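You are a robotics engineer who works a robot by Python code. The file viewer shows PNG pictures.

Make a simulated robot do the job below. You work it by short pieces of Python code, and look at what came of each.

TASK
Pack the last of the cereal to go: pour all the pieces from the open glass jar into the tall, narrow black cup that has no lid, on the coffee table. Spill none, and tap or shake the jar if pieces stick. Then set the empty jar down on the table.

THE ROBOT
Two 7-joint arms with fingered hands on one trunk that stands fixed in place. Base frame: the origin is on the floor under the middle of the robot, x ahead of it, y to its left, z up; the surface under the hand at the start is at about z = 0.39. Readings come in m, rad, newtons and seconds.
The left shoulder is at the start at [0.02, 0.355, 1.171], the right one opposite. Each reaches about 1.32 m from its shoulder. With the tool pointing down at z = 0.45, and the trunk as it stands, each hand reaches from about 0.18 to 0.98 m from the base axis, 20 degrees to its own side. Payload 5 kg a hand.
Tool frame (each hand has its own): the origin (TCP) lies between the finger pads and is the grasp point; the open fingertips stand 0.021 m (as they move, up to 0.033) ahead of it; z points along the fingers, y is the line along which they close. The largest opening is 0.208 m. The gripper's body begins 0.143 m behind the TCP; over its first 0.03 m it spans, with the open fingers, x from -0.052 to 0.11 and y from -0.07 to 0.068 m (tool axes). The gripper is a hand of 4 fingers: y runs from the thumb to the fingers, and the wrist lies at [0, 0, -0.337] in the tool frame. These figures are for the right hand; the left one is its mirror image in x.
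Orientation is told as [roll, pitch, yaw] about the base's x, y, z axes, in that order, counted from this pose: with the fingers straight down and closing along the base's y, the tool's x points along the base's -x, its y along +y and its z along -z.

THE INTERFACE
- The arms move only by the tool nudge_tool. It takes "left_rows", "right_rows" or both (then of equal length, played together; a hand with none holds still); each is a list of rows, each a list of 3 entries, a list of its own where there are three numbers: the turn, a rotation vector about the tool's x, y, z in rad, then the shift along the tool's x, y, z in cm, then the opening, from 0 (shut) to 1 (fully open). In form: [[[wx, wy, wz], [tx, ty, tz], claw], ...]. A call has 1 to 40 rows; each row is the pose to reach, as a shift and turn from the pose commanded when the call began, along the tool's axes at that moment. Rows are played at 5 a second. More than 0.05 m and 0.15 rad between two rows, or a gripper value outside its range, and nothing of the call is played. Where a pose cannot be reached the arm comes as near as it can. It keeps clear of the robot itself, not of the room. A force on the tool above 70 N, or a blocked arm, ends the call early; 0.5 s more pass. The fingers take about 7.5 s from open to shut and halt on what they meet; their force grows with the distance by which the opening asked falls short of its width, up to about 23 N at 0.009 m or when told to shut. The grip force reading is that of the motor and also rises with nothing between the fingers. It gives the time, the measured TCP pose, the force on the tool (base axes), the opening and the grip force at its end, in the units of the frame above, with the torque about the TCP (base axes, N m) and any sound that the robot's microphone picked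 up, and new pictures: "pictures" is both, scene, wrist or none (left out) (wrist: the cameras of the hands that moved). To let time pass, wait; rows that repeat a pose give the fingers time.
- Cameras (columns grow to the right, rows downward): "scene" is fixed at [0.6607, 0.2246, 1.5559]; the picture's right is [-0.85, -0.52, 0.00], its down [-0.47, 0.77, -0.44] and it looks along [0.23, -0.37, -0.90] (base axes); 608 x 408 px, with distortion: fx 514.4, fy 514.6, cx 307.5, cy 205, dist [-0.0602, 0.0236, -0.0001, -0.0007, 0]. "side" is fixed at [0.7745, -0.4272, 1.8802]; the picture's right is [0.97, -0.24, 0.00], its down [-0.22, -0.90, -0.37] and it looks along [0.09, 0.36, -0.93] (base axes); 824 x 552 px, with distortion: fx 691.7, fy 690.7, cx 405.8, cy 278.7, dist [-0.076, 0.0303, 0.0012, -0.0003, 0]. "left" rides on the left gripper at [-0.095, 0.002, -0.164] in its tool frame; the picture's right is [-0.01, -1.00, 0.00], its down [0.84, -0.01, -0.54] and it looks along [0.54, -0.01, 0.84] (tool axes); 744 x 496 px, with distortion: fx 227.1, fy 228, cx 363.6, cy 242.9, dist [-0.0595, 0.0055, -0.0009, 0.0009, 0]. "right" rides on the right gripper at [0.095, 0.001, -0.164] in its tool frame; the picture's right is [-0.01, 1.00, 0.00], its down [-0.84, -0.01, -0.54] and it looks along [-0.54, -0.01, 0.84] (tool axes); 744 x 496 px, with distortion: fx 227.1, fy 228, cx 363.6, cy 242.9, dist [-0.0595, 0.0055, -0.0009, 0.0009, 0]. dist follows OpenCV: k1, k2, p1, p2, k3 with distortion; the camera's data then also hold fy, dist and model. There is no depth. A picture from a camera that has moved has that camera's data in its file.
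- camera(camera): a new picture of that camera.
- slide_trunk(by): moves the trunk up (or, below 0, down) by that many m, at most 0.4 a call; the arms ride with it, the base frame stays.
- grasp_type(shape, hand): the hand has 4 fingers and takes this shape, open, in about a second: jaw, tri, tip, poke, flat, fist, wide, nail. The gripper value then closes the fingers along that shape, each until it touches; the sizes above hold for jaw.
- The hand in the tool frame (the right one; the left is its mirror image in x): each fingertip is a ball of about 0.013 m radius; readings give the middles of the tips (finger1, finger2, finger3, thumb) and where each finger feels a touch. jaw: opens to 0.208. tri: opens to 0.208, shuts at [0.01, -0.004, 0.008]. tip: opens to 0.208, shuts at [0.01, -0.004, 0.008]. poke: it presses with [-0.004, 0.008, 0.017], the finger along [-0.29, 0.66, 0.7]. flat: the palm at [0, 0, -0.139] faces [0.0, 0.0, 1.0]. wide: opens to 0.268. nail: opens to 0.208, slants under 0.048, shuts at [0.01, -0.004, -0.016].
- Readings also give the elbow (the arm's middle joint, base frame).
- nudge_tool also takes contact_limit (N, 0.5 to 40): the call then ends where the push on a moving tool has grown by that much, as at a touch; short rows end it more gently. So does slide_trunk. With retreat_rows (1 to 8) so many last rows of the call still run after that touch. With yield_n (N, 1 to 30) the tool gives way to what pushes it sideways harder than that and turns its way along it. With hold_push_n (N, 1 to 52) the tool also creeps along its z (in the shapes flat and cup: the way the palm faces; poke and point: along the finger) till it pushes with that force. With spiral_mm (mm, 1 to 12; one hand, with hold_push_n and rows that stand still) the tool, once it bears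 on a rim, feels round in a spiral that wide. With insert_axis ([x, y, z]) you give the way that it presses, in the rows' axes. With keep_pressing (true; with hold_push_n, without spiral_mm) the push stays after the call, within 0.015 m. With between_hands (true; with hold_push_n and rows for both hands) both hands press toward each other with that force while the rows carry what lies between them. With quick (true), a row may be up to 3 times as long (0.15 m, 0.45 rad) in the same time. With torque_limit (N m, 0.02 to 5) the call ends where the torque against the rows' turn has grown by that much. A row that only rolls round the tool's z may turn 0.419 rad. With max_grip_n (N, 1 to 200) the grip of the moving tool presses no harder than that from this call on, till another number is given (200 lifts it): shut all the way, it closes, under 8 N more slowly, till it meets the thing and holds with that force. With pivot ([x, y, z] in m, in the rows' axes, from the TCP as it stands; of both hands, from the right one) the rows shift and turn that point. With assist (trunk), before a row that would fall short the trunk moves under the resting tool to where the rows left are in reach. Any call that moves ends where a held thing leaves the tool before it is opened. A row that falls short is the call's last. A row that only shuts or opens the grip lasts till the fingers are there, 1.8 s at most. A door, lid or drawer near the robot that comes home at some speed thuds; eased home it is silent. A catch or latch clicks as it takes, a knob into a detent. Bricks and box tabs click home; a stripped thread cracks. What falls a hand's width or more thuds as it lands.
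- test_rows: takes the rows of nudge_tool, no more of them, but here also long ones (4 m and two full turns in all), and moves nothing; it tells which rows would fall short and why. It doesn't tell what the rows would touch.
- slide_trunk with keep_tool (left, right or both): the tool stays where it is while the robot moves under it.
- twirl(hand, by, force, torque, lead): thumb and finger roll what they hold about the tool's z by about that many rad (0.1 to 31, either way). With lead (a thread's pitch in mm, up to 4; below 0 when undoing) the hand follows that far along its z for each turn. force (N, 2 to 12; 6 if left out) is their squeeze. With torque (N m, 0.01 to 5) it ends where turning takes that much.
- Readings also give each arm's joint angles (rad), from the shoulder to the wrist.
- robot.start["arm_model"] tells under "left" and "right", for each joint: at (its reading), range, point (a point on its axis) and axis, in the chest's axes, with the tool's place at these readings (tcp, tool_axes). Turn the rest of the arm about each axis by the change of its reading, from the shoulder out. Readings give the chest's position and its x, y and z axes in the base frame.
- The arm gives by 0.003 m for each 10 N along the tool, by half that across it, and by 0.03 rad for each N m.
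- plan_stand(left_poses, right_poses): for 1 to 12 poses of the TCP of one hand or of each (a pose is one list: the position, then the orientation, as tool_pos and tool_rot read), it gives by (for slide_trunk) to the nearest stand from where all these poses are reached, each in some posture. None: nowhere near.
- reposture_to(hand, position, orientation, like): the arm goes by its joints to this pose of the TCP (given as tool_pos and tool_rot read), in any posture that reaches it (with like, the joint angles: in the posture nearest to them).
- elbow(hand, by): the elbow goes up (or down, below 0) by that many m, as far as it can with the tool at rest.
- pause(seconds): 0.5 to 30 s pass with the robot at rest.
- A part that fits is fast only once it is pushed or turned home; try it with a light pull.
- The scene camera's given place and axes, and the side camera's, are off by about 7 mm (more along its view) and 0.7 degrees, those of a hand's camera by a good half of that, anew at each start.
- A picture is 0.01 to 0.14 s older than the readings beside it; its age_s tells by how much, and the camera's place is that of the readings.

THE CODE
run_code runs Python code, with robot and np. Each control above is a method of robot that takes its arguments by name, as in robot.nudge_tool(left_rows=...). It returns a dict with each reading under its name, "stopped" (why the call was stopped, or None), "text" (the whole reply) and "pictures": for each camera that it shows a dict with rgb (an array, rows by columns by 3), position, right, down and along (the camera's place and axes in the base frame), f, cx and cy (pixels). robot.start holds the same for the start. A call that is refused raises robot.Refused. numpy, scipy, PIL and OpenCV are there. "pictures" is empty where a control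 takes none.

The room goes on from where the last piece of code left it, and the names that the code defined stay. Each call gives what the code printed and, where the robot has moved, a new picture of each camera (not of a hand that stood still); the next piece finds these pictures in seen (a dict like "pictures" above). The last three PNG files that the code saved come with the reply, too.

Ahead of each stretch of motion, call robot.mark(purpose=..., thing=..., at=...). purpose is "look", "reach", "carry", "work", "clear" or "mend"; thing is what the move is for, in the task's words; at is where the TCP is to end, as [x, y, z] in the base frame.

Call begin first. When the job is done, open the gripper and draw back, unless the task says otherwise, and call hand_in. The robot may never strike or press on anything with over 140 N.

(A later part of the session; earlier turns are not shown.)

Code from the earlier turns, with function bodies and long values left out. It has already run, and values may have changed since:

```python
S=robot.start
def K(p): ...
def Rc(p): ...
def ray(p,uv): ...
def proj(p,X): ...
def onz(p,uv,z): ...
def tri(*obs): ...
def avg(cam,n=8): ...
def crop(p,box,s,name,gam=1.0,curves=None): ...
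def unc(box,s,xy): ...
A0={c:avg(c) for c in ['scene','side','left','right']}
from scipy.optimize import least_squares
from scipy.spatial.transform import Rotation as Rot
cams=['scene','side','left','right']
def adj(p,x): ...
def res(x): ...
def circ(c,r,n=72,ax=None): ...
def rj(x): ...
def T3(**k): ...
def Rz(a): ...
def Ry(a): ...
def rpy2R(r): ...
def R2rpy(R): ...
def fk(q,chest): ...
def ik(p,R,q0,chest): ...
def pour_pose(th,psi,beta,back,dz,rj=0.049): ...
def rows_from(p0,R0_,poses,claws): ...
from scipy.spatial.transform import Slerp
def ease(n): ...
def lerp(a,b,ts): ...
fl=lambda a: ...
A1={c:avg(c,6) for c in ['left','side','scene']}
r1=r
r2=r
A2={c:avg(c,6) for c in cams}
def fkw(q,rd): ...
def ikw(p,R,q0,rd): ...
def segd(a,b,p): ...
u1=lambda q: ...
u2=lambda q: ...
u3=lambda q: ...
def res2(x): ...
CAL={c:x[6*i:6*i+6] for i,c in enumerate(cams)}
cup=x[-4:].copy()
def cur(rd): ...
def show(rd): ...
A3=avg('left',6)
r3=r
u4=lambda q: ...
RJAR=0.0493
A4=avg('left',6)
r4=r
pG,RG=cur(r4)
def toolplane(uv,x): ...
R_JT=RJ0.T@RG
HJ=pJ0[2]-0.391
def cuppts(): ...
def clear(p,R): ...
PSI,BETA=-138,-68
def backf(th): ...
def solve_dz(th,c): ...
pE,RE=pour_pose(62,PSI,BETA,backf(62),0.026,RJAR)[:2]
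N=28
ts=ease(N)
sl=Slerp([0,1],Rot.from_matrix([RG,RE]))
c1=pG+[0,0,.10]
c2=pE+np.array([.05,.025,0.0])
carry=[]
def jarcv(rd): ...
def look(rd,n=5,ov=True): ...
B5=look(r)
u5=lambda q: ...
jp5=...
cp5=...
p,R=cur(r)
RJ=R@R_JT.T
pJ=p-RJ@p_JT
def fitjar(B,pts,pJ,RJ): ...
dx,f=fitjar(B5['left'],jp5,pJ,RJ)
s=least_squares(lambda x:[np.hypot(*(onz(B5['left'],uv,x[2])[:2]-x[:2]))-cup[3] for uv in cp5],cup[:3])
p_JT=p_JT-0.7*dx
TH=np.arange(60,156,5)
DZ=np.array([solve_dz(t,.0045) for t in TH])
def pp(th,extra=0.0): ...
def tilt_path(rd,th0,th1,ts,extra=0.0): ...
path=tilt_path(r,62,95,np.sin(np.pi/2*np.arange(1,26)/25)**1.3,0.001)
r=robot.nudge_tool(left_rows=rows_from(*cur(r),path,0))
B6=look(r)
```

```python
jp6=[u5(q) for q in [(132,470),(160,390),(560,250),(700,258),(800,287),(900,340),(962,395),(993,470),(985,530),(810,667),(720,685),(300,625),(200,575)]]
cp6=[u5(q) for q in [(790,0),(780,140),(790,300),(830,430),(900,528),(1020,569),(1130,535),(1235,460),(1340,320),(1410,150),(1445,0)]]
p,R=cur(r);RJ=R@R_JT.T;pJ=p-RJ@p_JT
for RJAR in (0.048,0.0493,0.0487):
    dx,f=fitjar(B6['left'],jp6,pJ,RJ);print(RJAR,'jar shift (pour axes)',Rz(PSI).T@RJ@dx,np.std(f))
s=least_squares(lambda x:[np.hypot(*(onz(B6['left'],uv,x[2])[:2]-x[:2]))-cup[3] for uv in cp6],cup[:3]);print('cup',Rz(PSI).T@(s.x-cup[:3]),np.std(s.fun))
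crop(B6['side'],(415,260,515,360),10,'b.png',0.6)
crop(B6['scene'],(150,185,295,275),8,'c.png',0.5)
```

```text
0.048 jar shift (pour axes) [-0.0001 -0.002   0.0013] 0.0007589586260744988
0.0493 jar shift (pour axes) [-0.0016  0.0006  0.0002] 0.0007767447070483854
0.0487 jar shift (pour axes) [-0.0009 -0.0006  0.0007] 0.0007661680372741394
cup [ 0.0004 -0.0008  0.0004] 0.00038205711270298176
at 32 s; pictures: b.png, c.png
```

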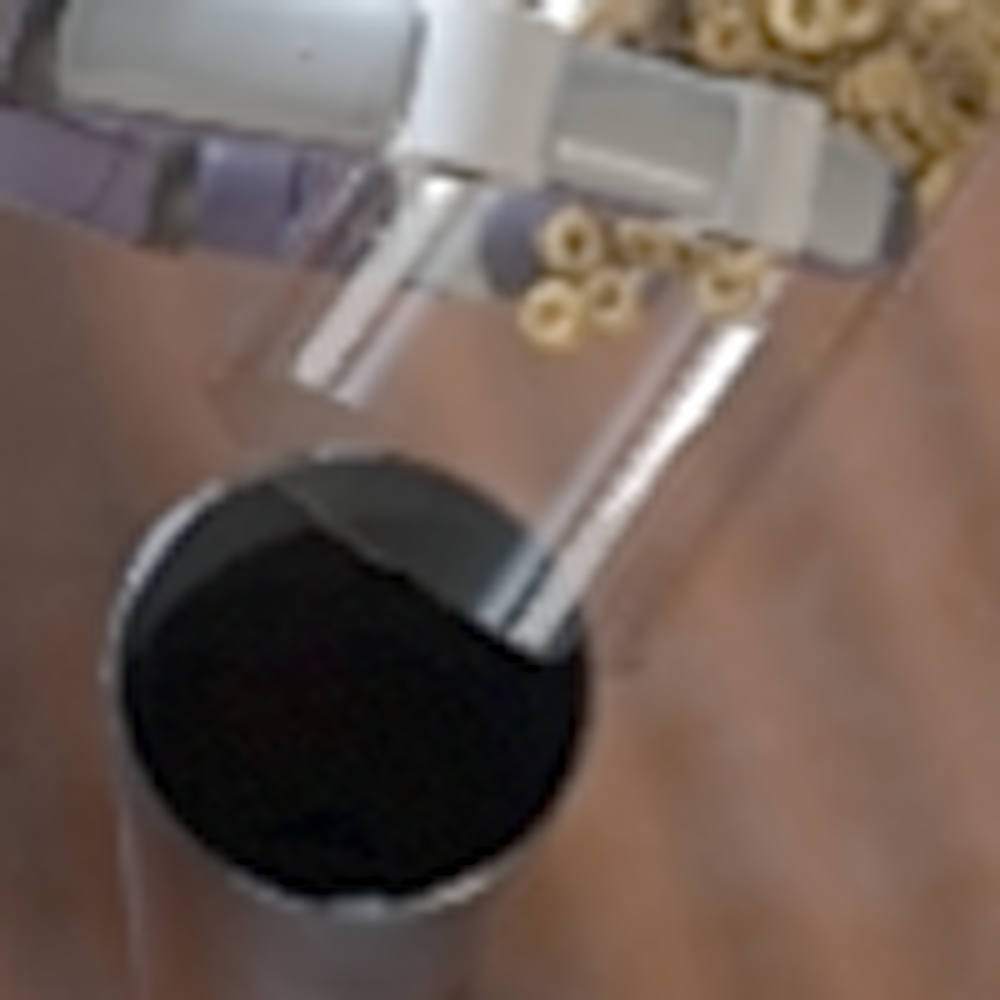

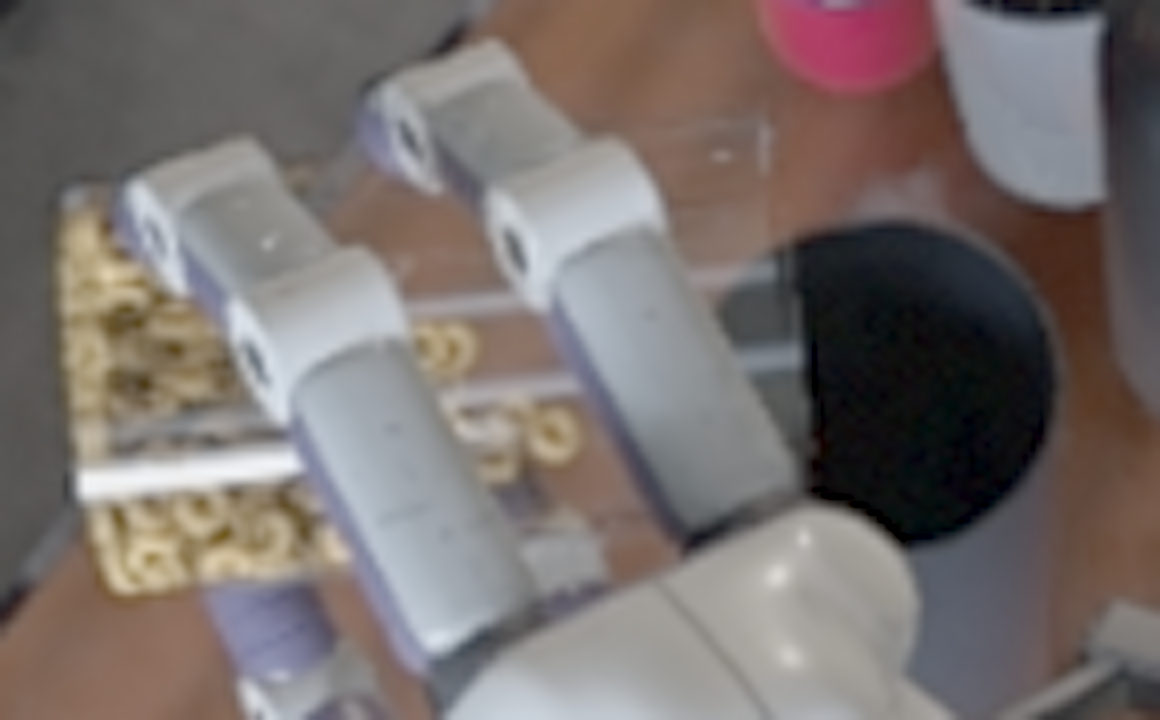

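```python
p_JT=p_JT-dx; cup[:3]=s.x; CP=cuppts()
def backf(th): return float(np.interp(th,[60,85,112,122,140,150],[.032,.016,.016,.019,.026,.031]))
DZ=np.array([solve_dz(t,.0038) for t in TH]); print(dict(zip(TH.tolist(),DZ.round(4).tolist())))
def theta(rd): return np.degrees(np.arccos((cur(rd)[1]@R_JT.T)[2,2]))
path=tilt_path(r,theta(r),105,np.arange(1,26)/25)
robot.mark(purpose="work",thing="pour the cereal from the glass jar into the black cup",at=fl(path[-1][0]))
r=robot.nudge_tool(left_rows=rows_from(*cur(r),path,0)); show(r)
def look(rd,n=4,ov=True):
    B={c:adj(avg(c,n),CAL[c]) for c in ['left','side']}; cv=jarcv(rd) if ov else None
    crop(B['left'],(230,0,630,330),3,'a.png',0.6,cv)
    crop(B['side'],(400,210,570,380),5,'b.png',0.6,cv)
    return B
B=look(r); print(theta(r),cur(r)[0]-path[-1][0],clear(*cur(r)))
```

```text
{60: 0.0127, 65: 0.0124, 70: 0.0116, 75: 0.0104, 80: 0.0086, 85: 0.0065, 90: 0.0038, 95: 0.0013, 100: -0.0011, 105: -0.0037, 110: -0.0063, 115: -0.0086, 120: -0.0106, 125: -0.0123, 130: -0.0137, 135: -0.0129, 140: -0.0114, 145: -0.0094, 150: -0.0073, 155: -0.006}
time: 37.5
left_tool_pos: [1.024, 0.0142, 0.6838]
left_tool_rot: [1.327, 0.385, -1.986]
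left_ft_force: [-0.1, 0.6, -4.3]
left_moment: [0.01, -0.03, -0.02]
left_width: 0.0891
left_grasp_force: 23.6
left_shape: jaw
left_fingertips: [[-0.0286, 0.0565, 0.0079], [0.0294, 0.0583, 0.008], [0.0291, -0.0588, 0.0084], [-0.03, -0.0573, 0.0074]]
left_touch: [[-0.028, 0.0473, 0.0048], [0.0287, 0.0477, 0.0096], [0.0303, -0.0495, 0.0084], [-0.0288, -0.0482, 0.0057]]
left_joint angles: [1.772, 0.443, -1.822, 1.7, 0.134, -0.899, 1.29]
left_elbow: [0.532, 0.5415, 0.8665]
left joints allow a turn about the tool's z of: [5.061, -3.491]
chest position: [0.0349, 0.0, 0.8524]
104.54122855985244 [-0.0013 -0.0007 -0.0002] (np.float64(0.004613258627461966), np.float64(0.028823580993523338))
at 38 s; pictures: scene, left, side, a.png, b.png
```

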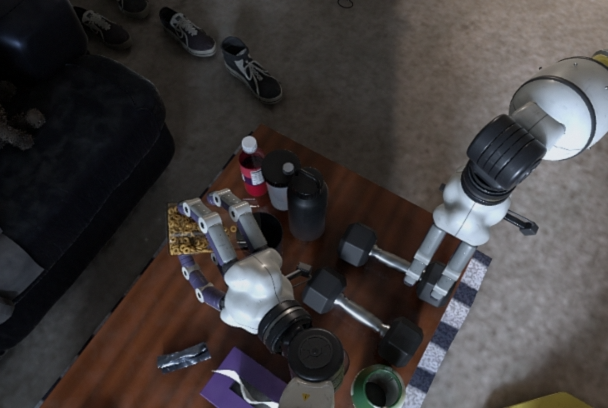

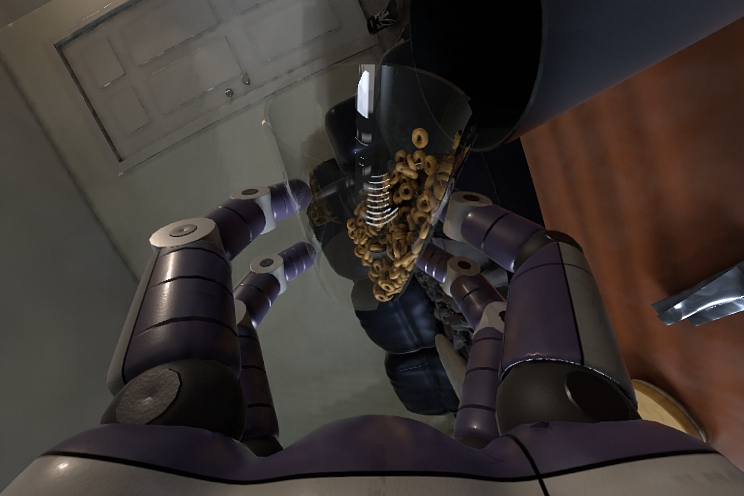

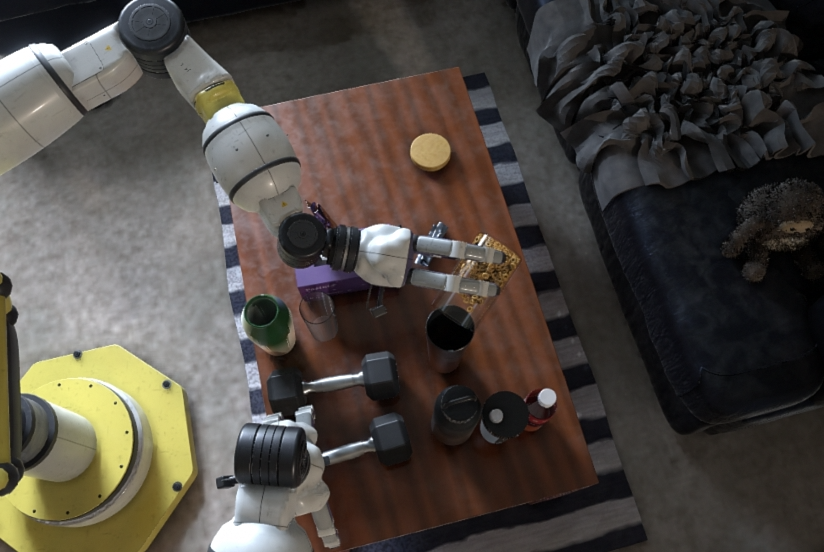

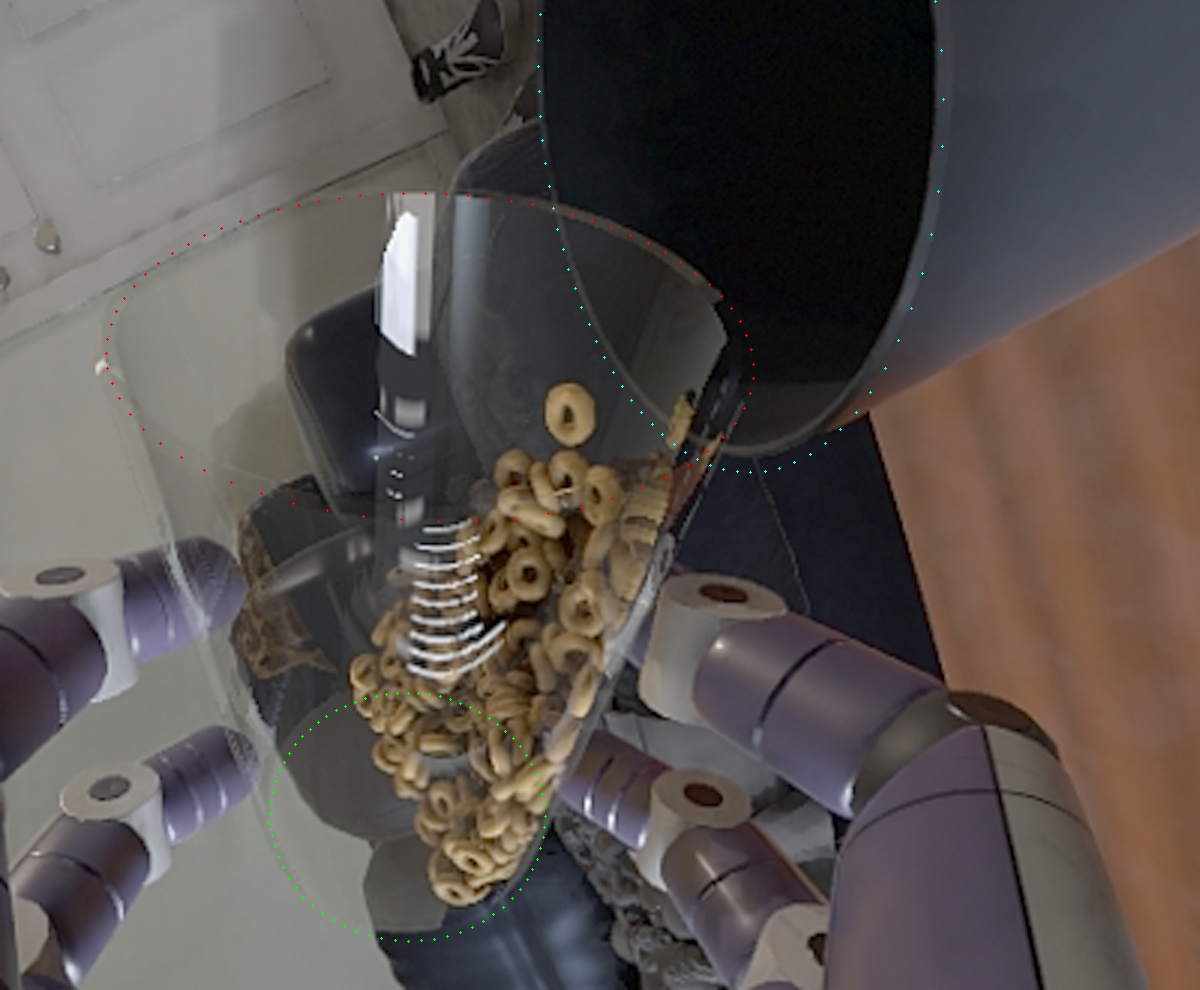

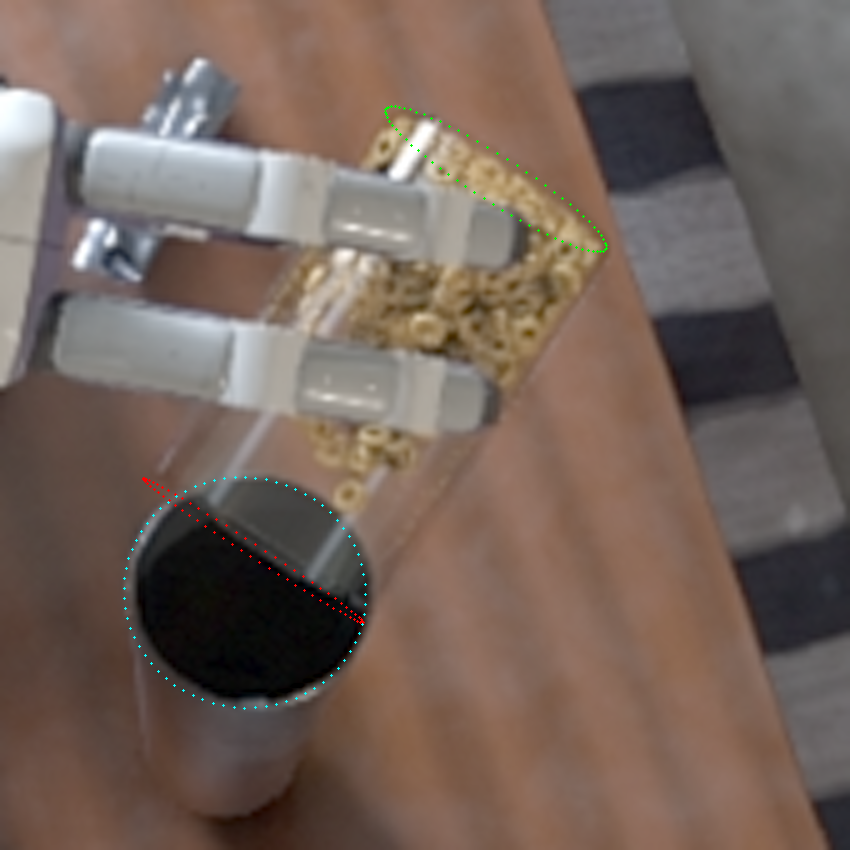

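```python
cmd=path[-1]; thc=105
def tilt(th1,n):
    global cmd,thc,r
    path=[pp(thc+(th1-thc)*t) for t in np.arange(1,n+1)/n]
    robot.mark(purpose="work",thing="pour the cereal from the glass jar into the black cup",at=fl(path[-1][0]))
    r=robot.nudge_tool(left_rows=rows_from(*cmd,path,0)); cmd=path[-1]; thc=th1; show(r)
    print(theta(r),cur(r)[0]-cmd[0],clear(*cur(r)))
tilt(111,30); B=look(r,ov=False)
```

```text
time: 44.1
left_tool_pos: [1.0178, 0.0081, 0.6909]
left_tool_rot: [1.372, 0.484, -1.965]
left_ft_force: [-0.1, 0.9, -3.8]
left_moment: [0.06, 0.01, -0.01]
left_width: 0.0891
left_grasp_force: 23.2
left_shape: jaw
left_fingertips: [[-0.0286, 0.0565, 0.0079], [0.0294, 0.0583, 0.008], [0.0291, -0.0588, 0.0084], [-0.03, -0.0573, 0.0074]]
left_touch: [[-0.0286, 0.0472, 0.0058], [0.0286, 0.0481, 0.0089], [0.0306, -0.0488, 0.0079], [-0.0286, -0.0477, 0.0066]]
left_joint angles: [1.777, 0.424, -1.855, 1.714, 0.054, -0.953, 1.279]
left_elbow: [0.5349, 0.5315, 0.871]
left joints allow a turn about the tool's z of: [5.061, -3.491]
chest position: [0.0355, -0.0011, 0.8534]
110.67016565664483 [-0.0015 -0.0014  0.0011] (np.float64(0.0060595244742887786), np.float64(0.028176304327161488))
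at 44 s; pictures: scene, left, side, a.png, b.png
```

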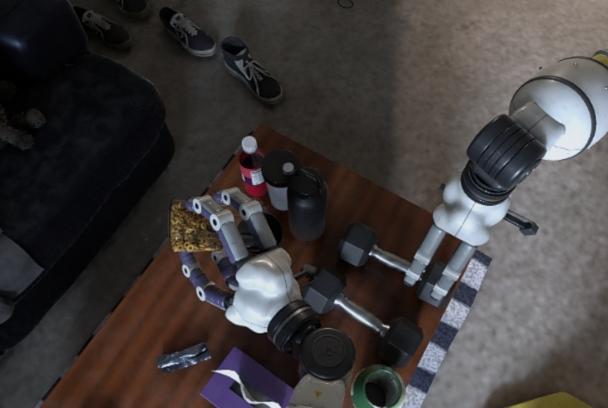

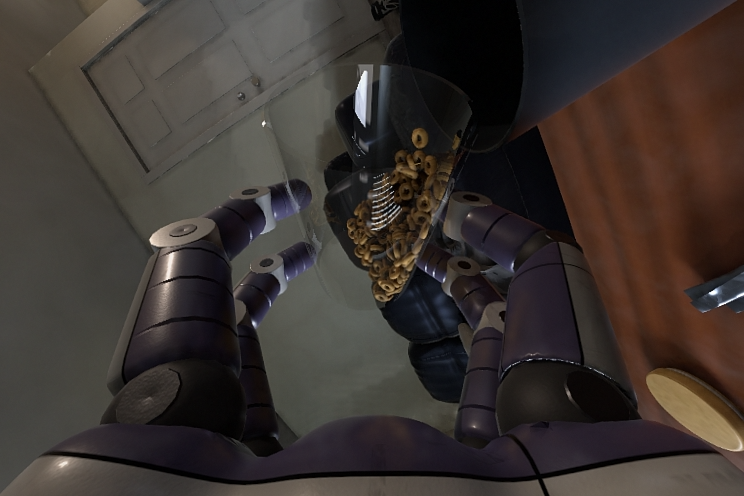

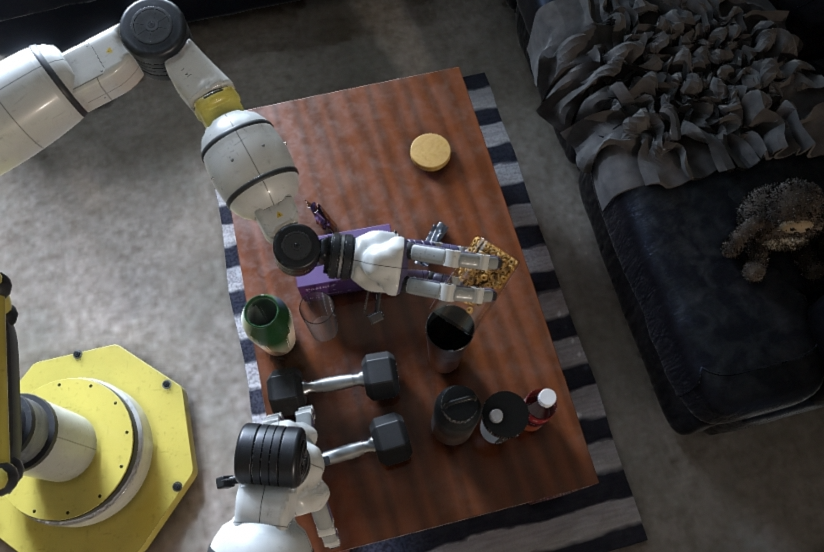

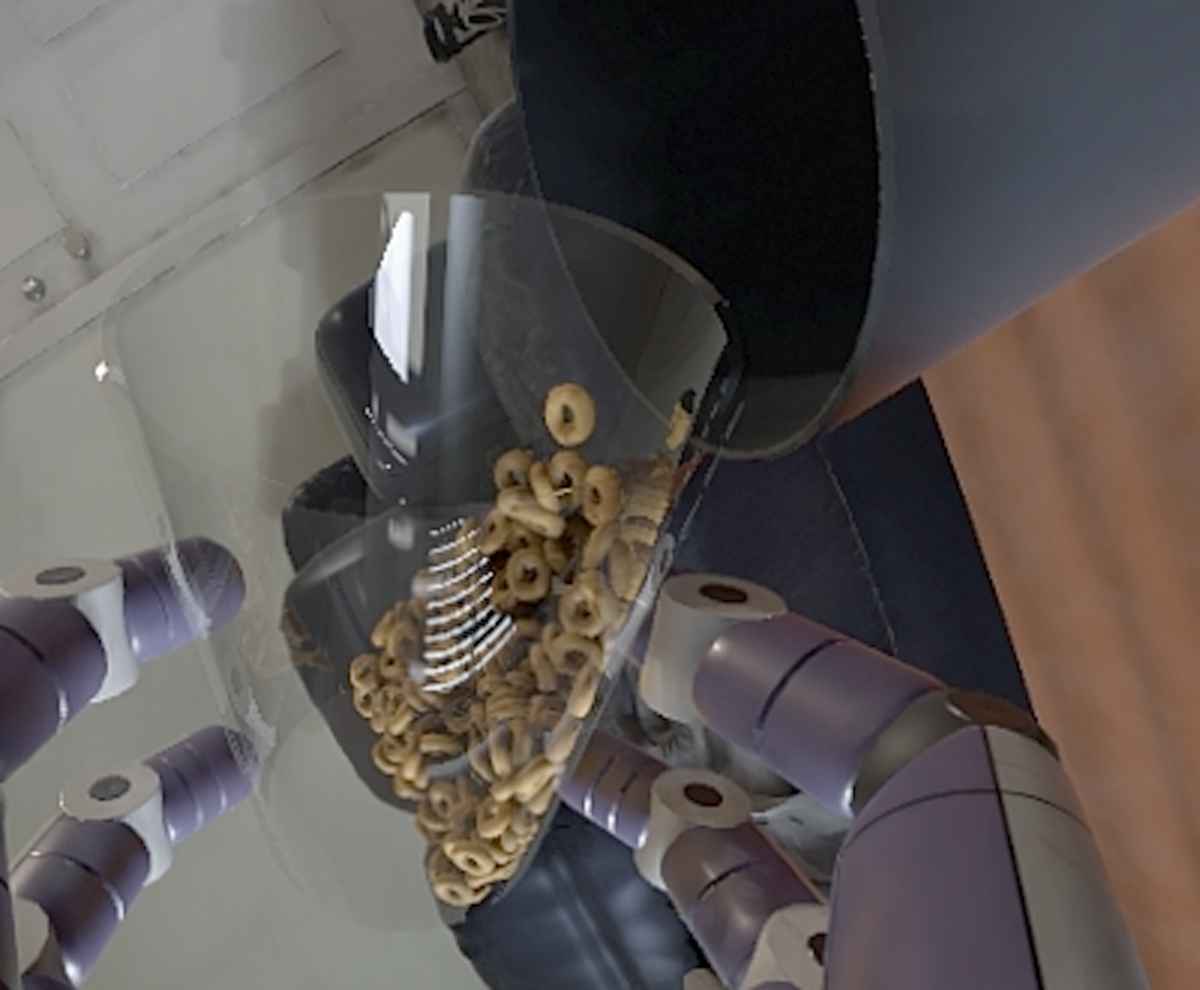

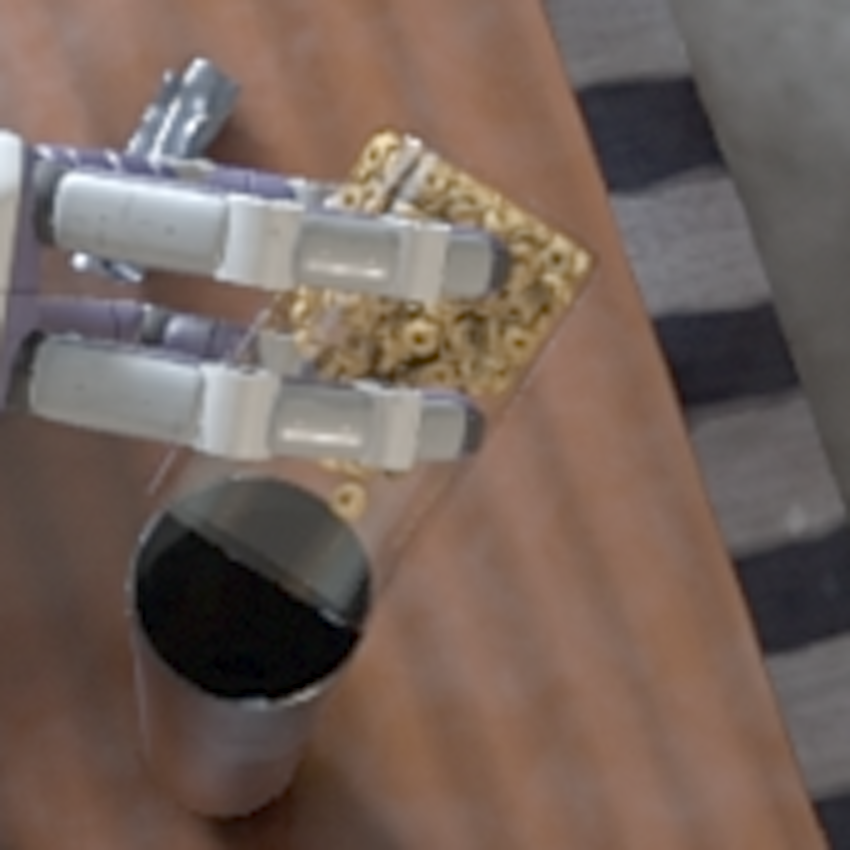

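```python
u6=lambda q:unc((230,0),3,q)
jp7=[u6(q) for q in [(98,355),(420,190),(540,198),(640,232),(725,295),(748,350),(738,410)]]+jp6[-4:]
cp7=[u6(q) for q in [(507,0),(517,110),(545,230),(590,340),(650,417),(745,461),(810,440),(860,370),(886,250),(889,130),(872,0)]]
p,R=cur(r);RJ=R@R_JT.T;pJ=p-RJ@p_JT
dx,f=fitjar(B['left'],jp7,pJ,RJ)
s=least_squares(lambda x:[np.hypot(*(onz(B['left'],uv,x[2])[:2]-x[:2]))-cup[3] for uv in cp7],cup[:3])
rel=RJ@dx-(s.x-cup[:3]);print(Rz(PSI).T@RJ@dx,Rz(PSI).T@(s.x-cup[:3]),np.std(f),np.std(s.fun))
rim=circ(pJ+rel,RJAR,720,RJ);lip=rim[rim[:,2].argmin()];print('lip rel cup',Rz(PSI).T@(lip-cup[:3]),'clear',clear(p+rel,R))
```

```text
[-0.0014 -0.0012 -0.0022] [ 0.0004 -0.001  -0.0004] 0.0007311327293531818 0.0009778187066150968
lip rel cup [-0.0153 -0.0004 -0.007 ] clear (np.float64(0.0037074222561379946), np.float64(0.029937013935716125))
at 44 s; pictures: none, as the robot has not moved
```

```python
tilt(116,30); B=look(r,ov=False)
```

```text
time: 50.4
left_tool_pos: [1.0152, 0.0045, 0.6948]
left_tool_rot: [1.419, 0.567, -1.946]
left_ft_force: [-0.3, 0.5, -4.1]
left_moment: [0.03, -0.02, -0.03]
left_width: 0.0891
left_grasp_force: 23.1
left_shape: jaw
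left_fingertips: [[-0.0286, 0.0565, 0.0079], [0.0294, 0.0583, 0.008], [0.0291, -0.0588, 0.0084], [-0.03, -0.0573, 0.0074]]
left_touch: [[-0.0284, 0.0468, 0.0049], [0.0298, 0.0478, 0.0093], [0.0298, -0.0494, 0.0076], [-0.0287, -0.0483, 0.0059]]
left_joint angles: [1.772, 0.412, -1.871, 1.721, -0.016, -0.997, 1.253]
left_elbow: [0.5383, 0.5272, 0.8678]
left joints allow a turn about the tool's z of: [4.887, -3.491]
chest position: [0.0356, -0.0011, 0.8534]
115.96502052279357 [ 0.0006 -0.0008  0.0006] (np.float64(0.004396219543832146), np.float64(0.030587716514259903))
at 51 s; pictures: scene, left, side, a.png, b.png
```

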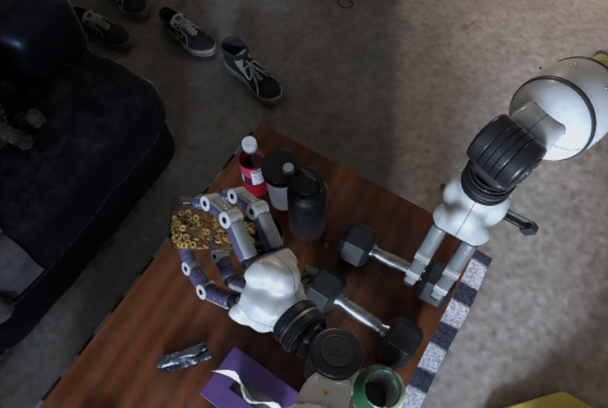

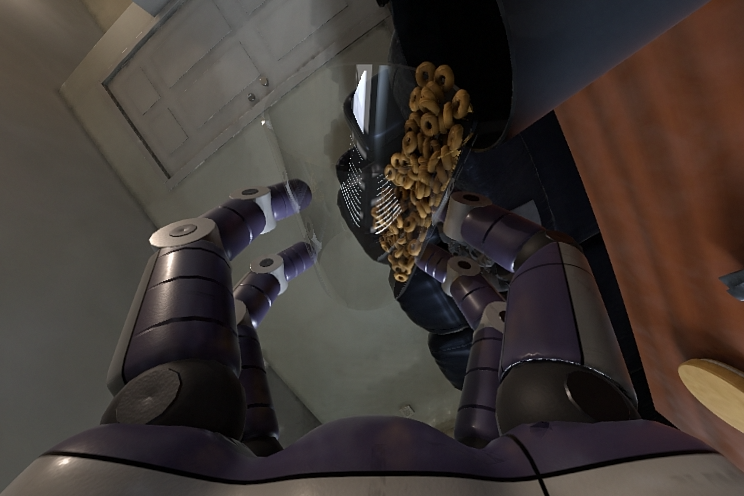

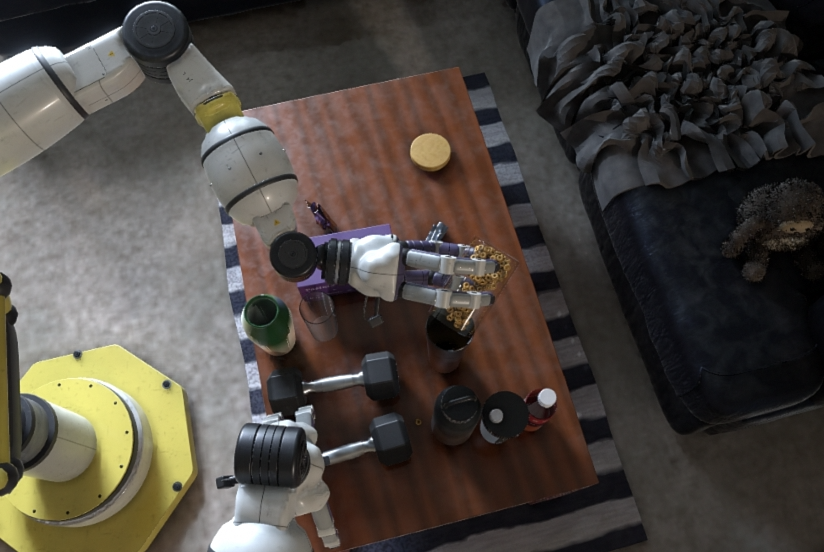

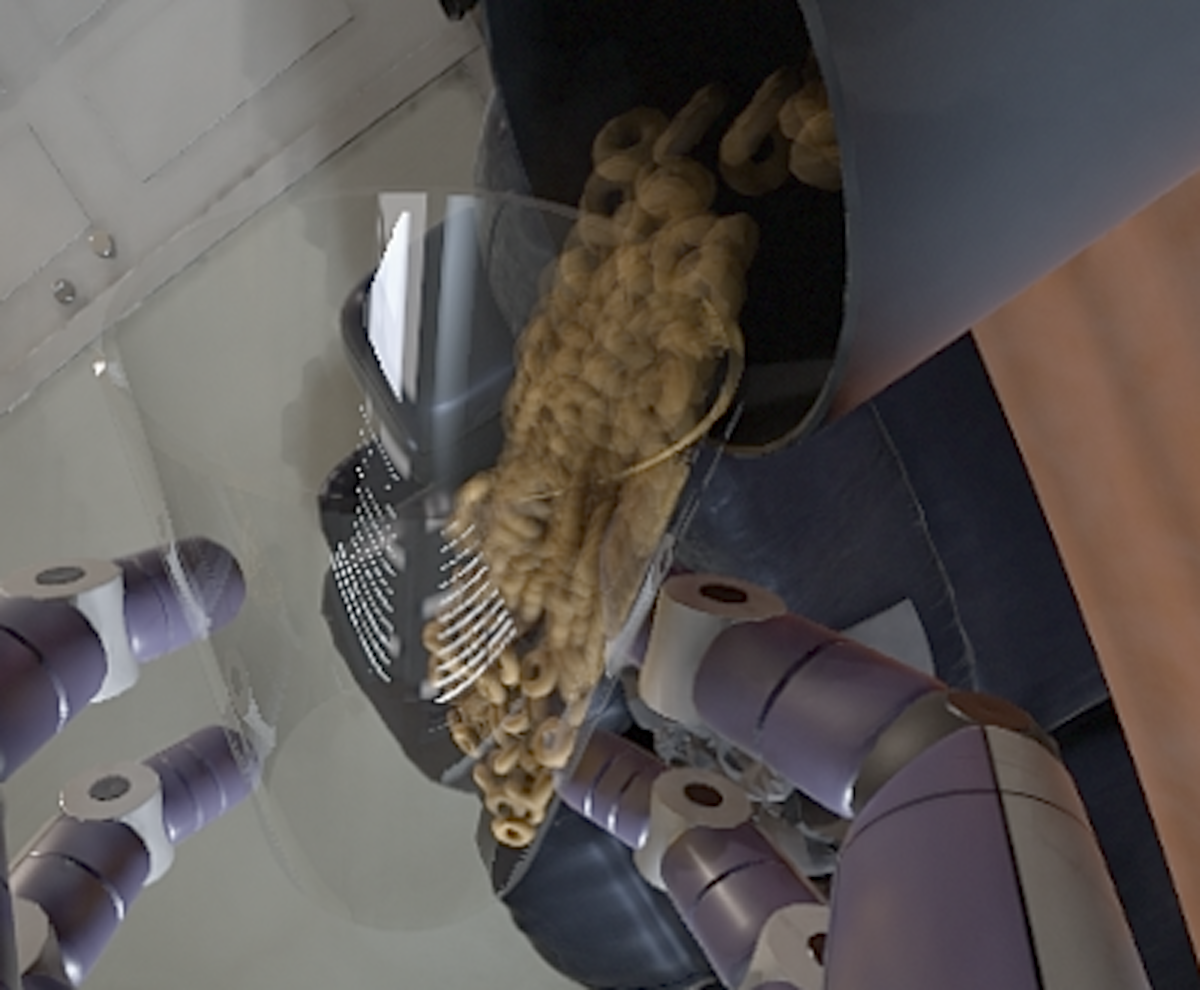

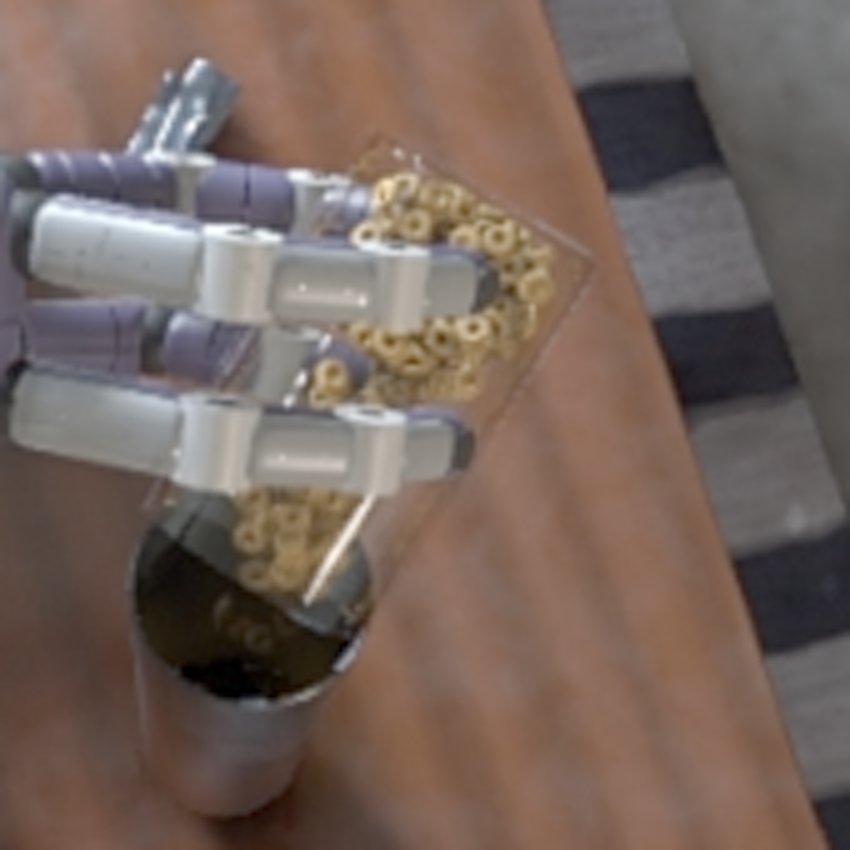

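```python
Bn={c:adj(avg(c,6),CAL[c]) for c in cams}
crop(Bn['side'],(270,280,610,552),4,'a.png',0.6)
crop(Bn['scene'],(150,120,500,408),4,'b.png',0.5)
crop(Bn['left'],(230,0,630,330),3,'c.png',0.6)
print(onz(Bn['side'],(418,422),.393))
```

```text
[ 0.8601 -0.1794  0.393 ]
at 52 s; pictures: a.png, b.png, c.png
```

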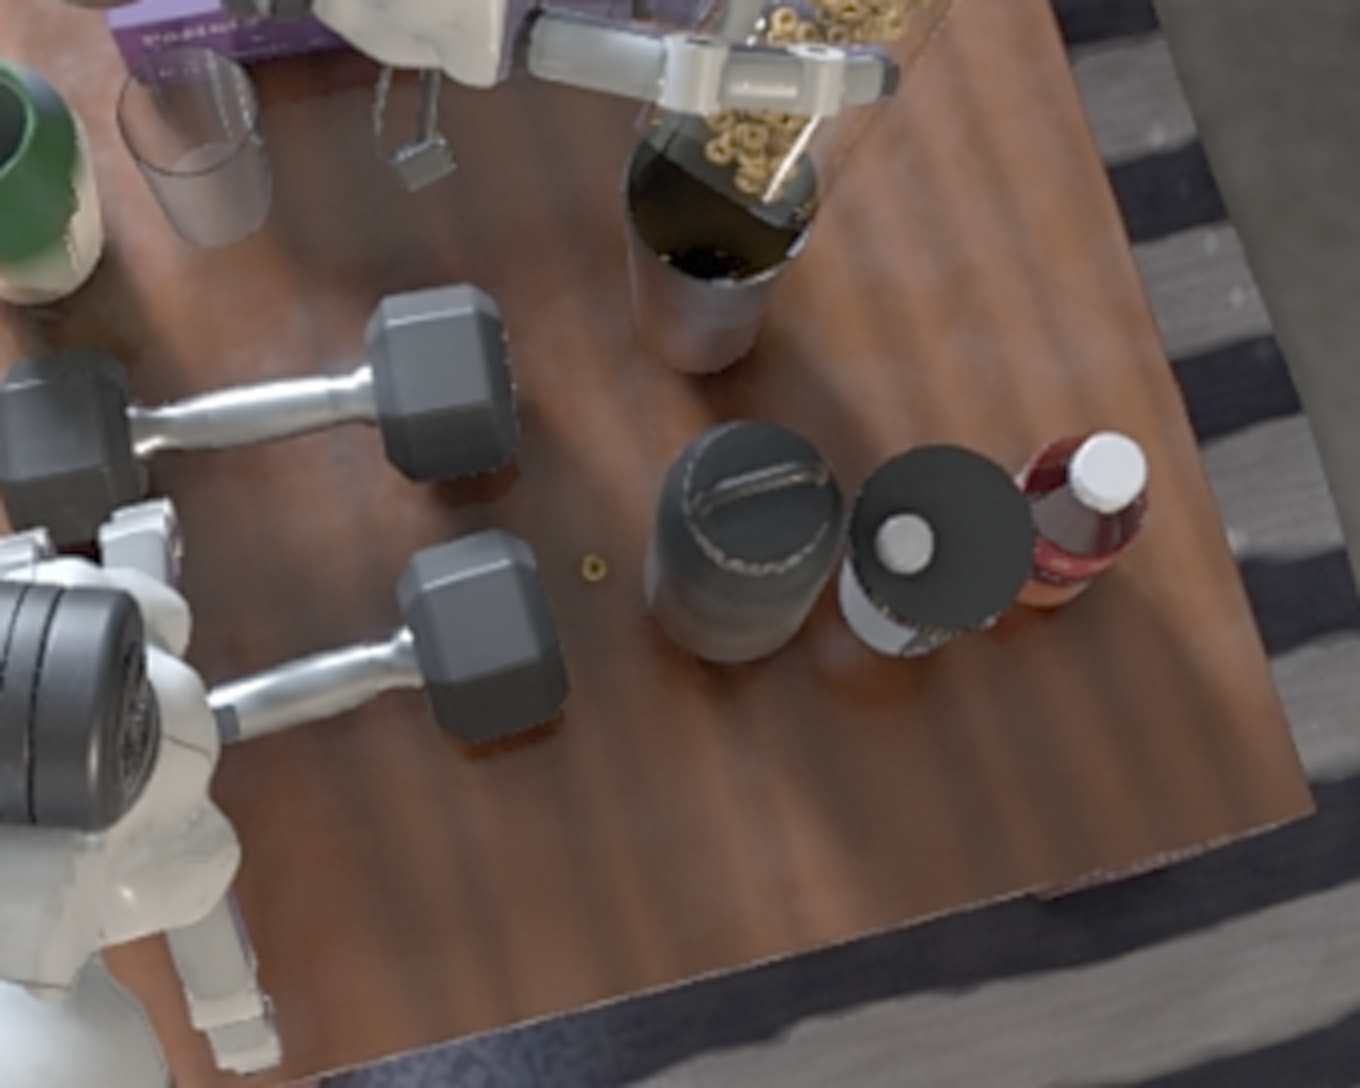

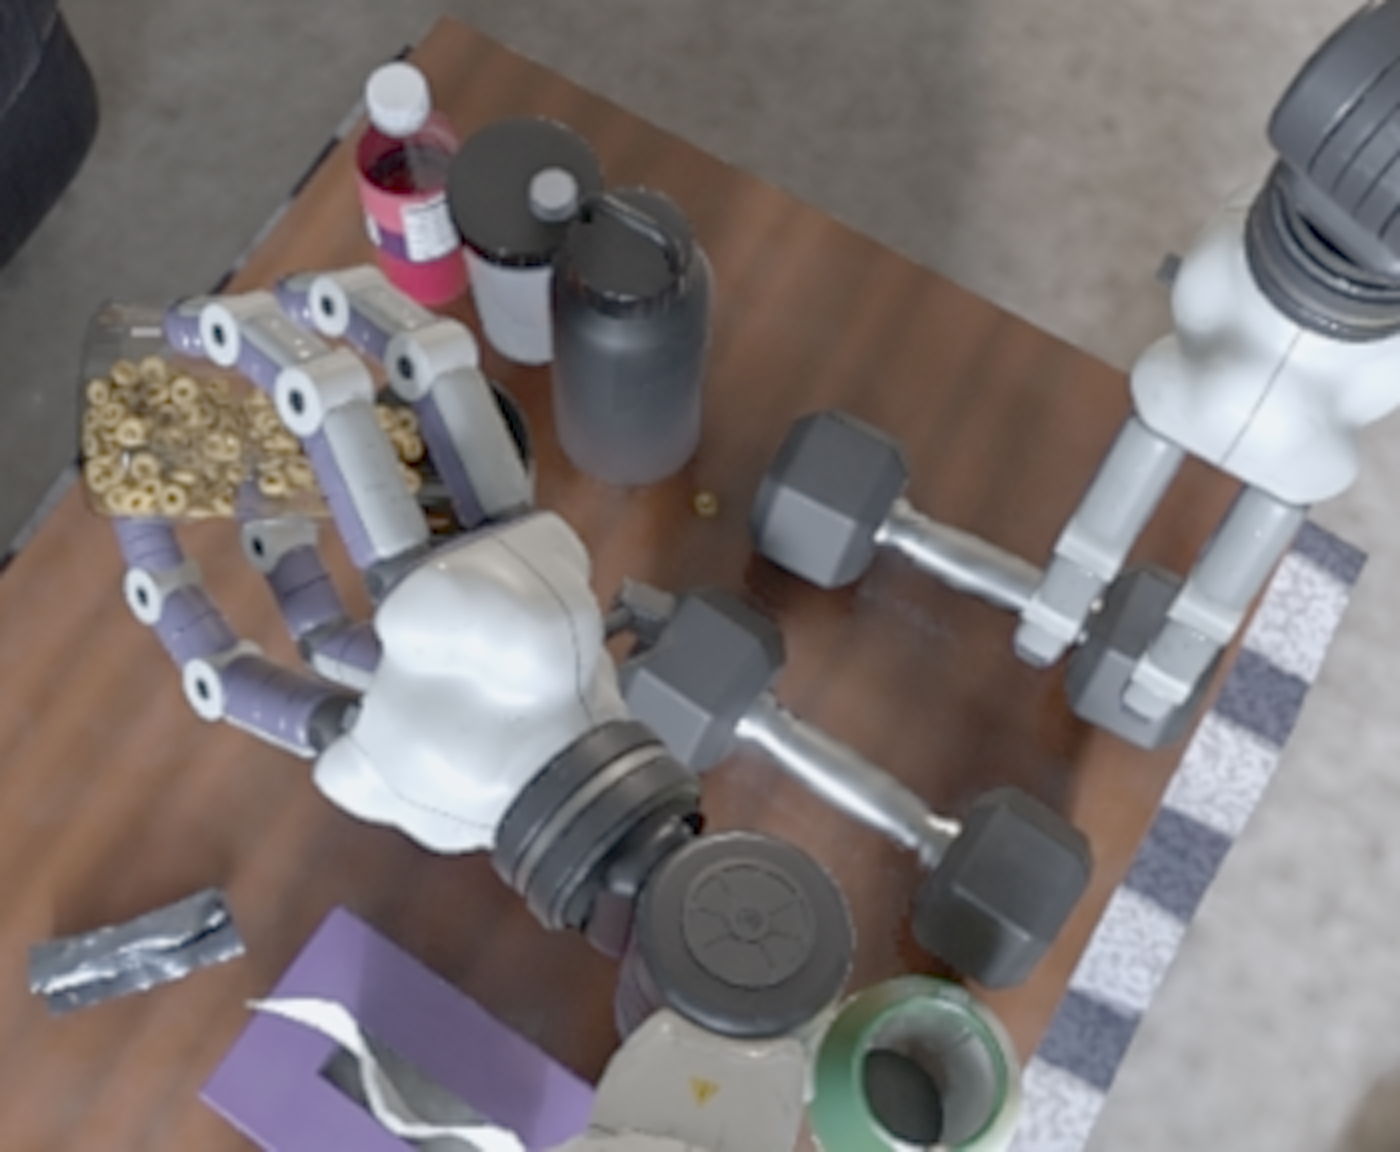

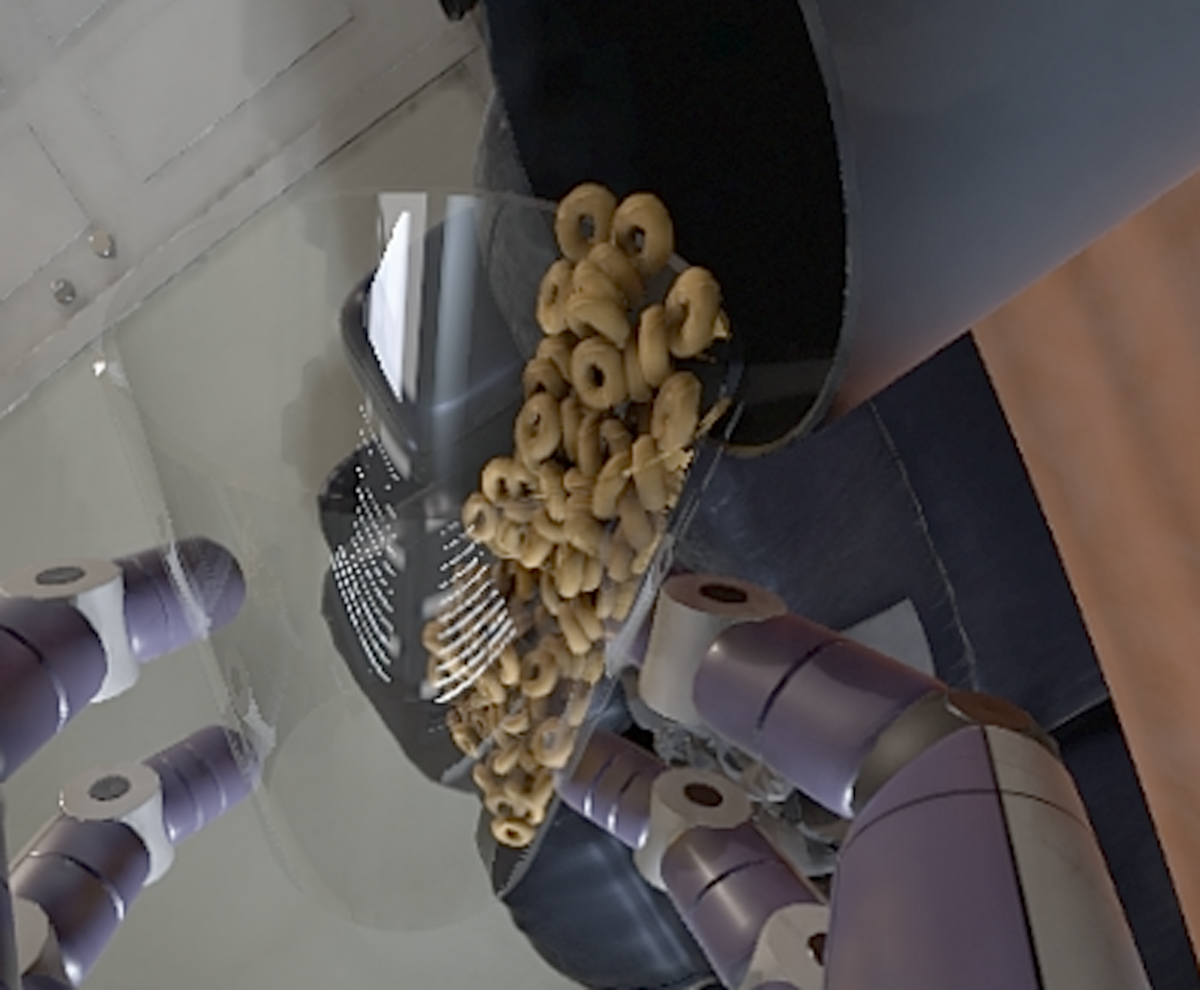

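```python
def backf(th): return float(np.interp(th,[60,85,112,116,117.5,125,140,150],[.032,.016,.016,.0172,.022,.024,.028,.031]))
TH=np.r_[110,116,117.5,120:156:5]; DZ=np.array([solve_dz(t,.0038) for t in TH]); print(DZ, pp(116)[0]-cmd[0])
tilt(120,35); B=look(r,ov=False)
```

```text
[-0.0063 -0.009  -0.0073 -0.0081 -0.0096 -0.011  -0.0119 -0.0105 -0.009
 -0.0073 -0.006 ] [ 0.  0. -0.]
time: 58.7
left_tool_pos: [1.0126, 0.0043, 0.7007]
left_tool_rot: [1.454, 0.622, -1.923]
left_ft_force: [-0.6, 0.4, -4.9]
left_moment: [0.02, -0.02, -0.04]
left_width: 0.0891
left_grasp_force: 23.1
left_shape: jaw
left_fingertips: [[-0.0286, 0.0565, 0.0079], [0.0294, 0.0583, 0.008], [0.0291, -0.0588, 0.0084], [-0.03, -0.0573, 0.0074]]
left_touch: [[-0.0284, 0.047, 0.0046], [0.0293, 0.0483, 0.0086], [0.0299, -0.0491, 0.008], [-0.0292, -0.0483, 0.0056]]
left_joint angles: [1.77, 0.405, -1.881, 1.721, -0.059, -1.018, 1.229]
left_elbow: [0.5377, 0.5241, 0.8685]
left joints allow a turn about the tool's z of: [4.887, -3.491]
chest position: [0.0356, -0.0011, 0.8534]
119.52706296799025 [-0.0013 -0.0003  0.0007] (np.float64(0.005676315357159942), np.float64(0.03410951389961889))
at 59 s; pictures: scene, left, side, a.png, b.png
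```

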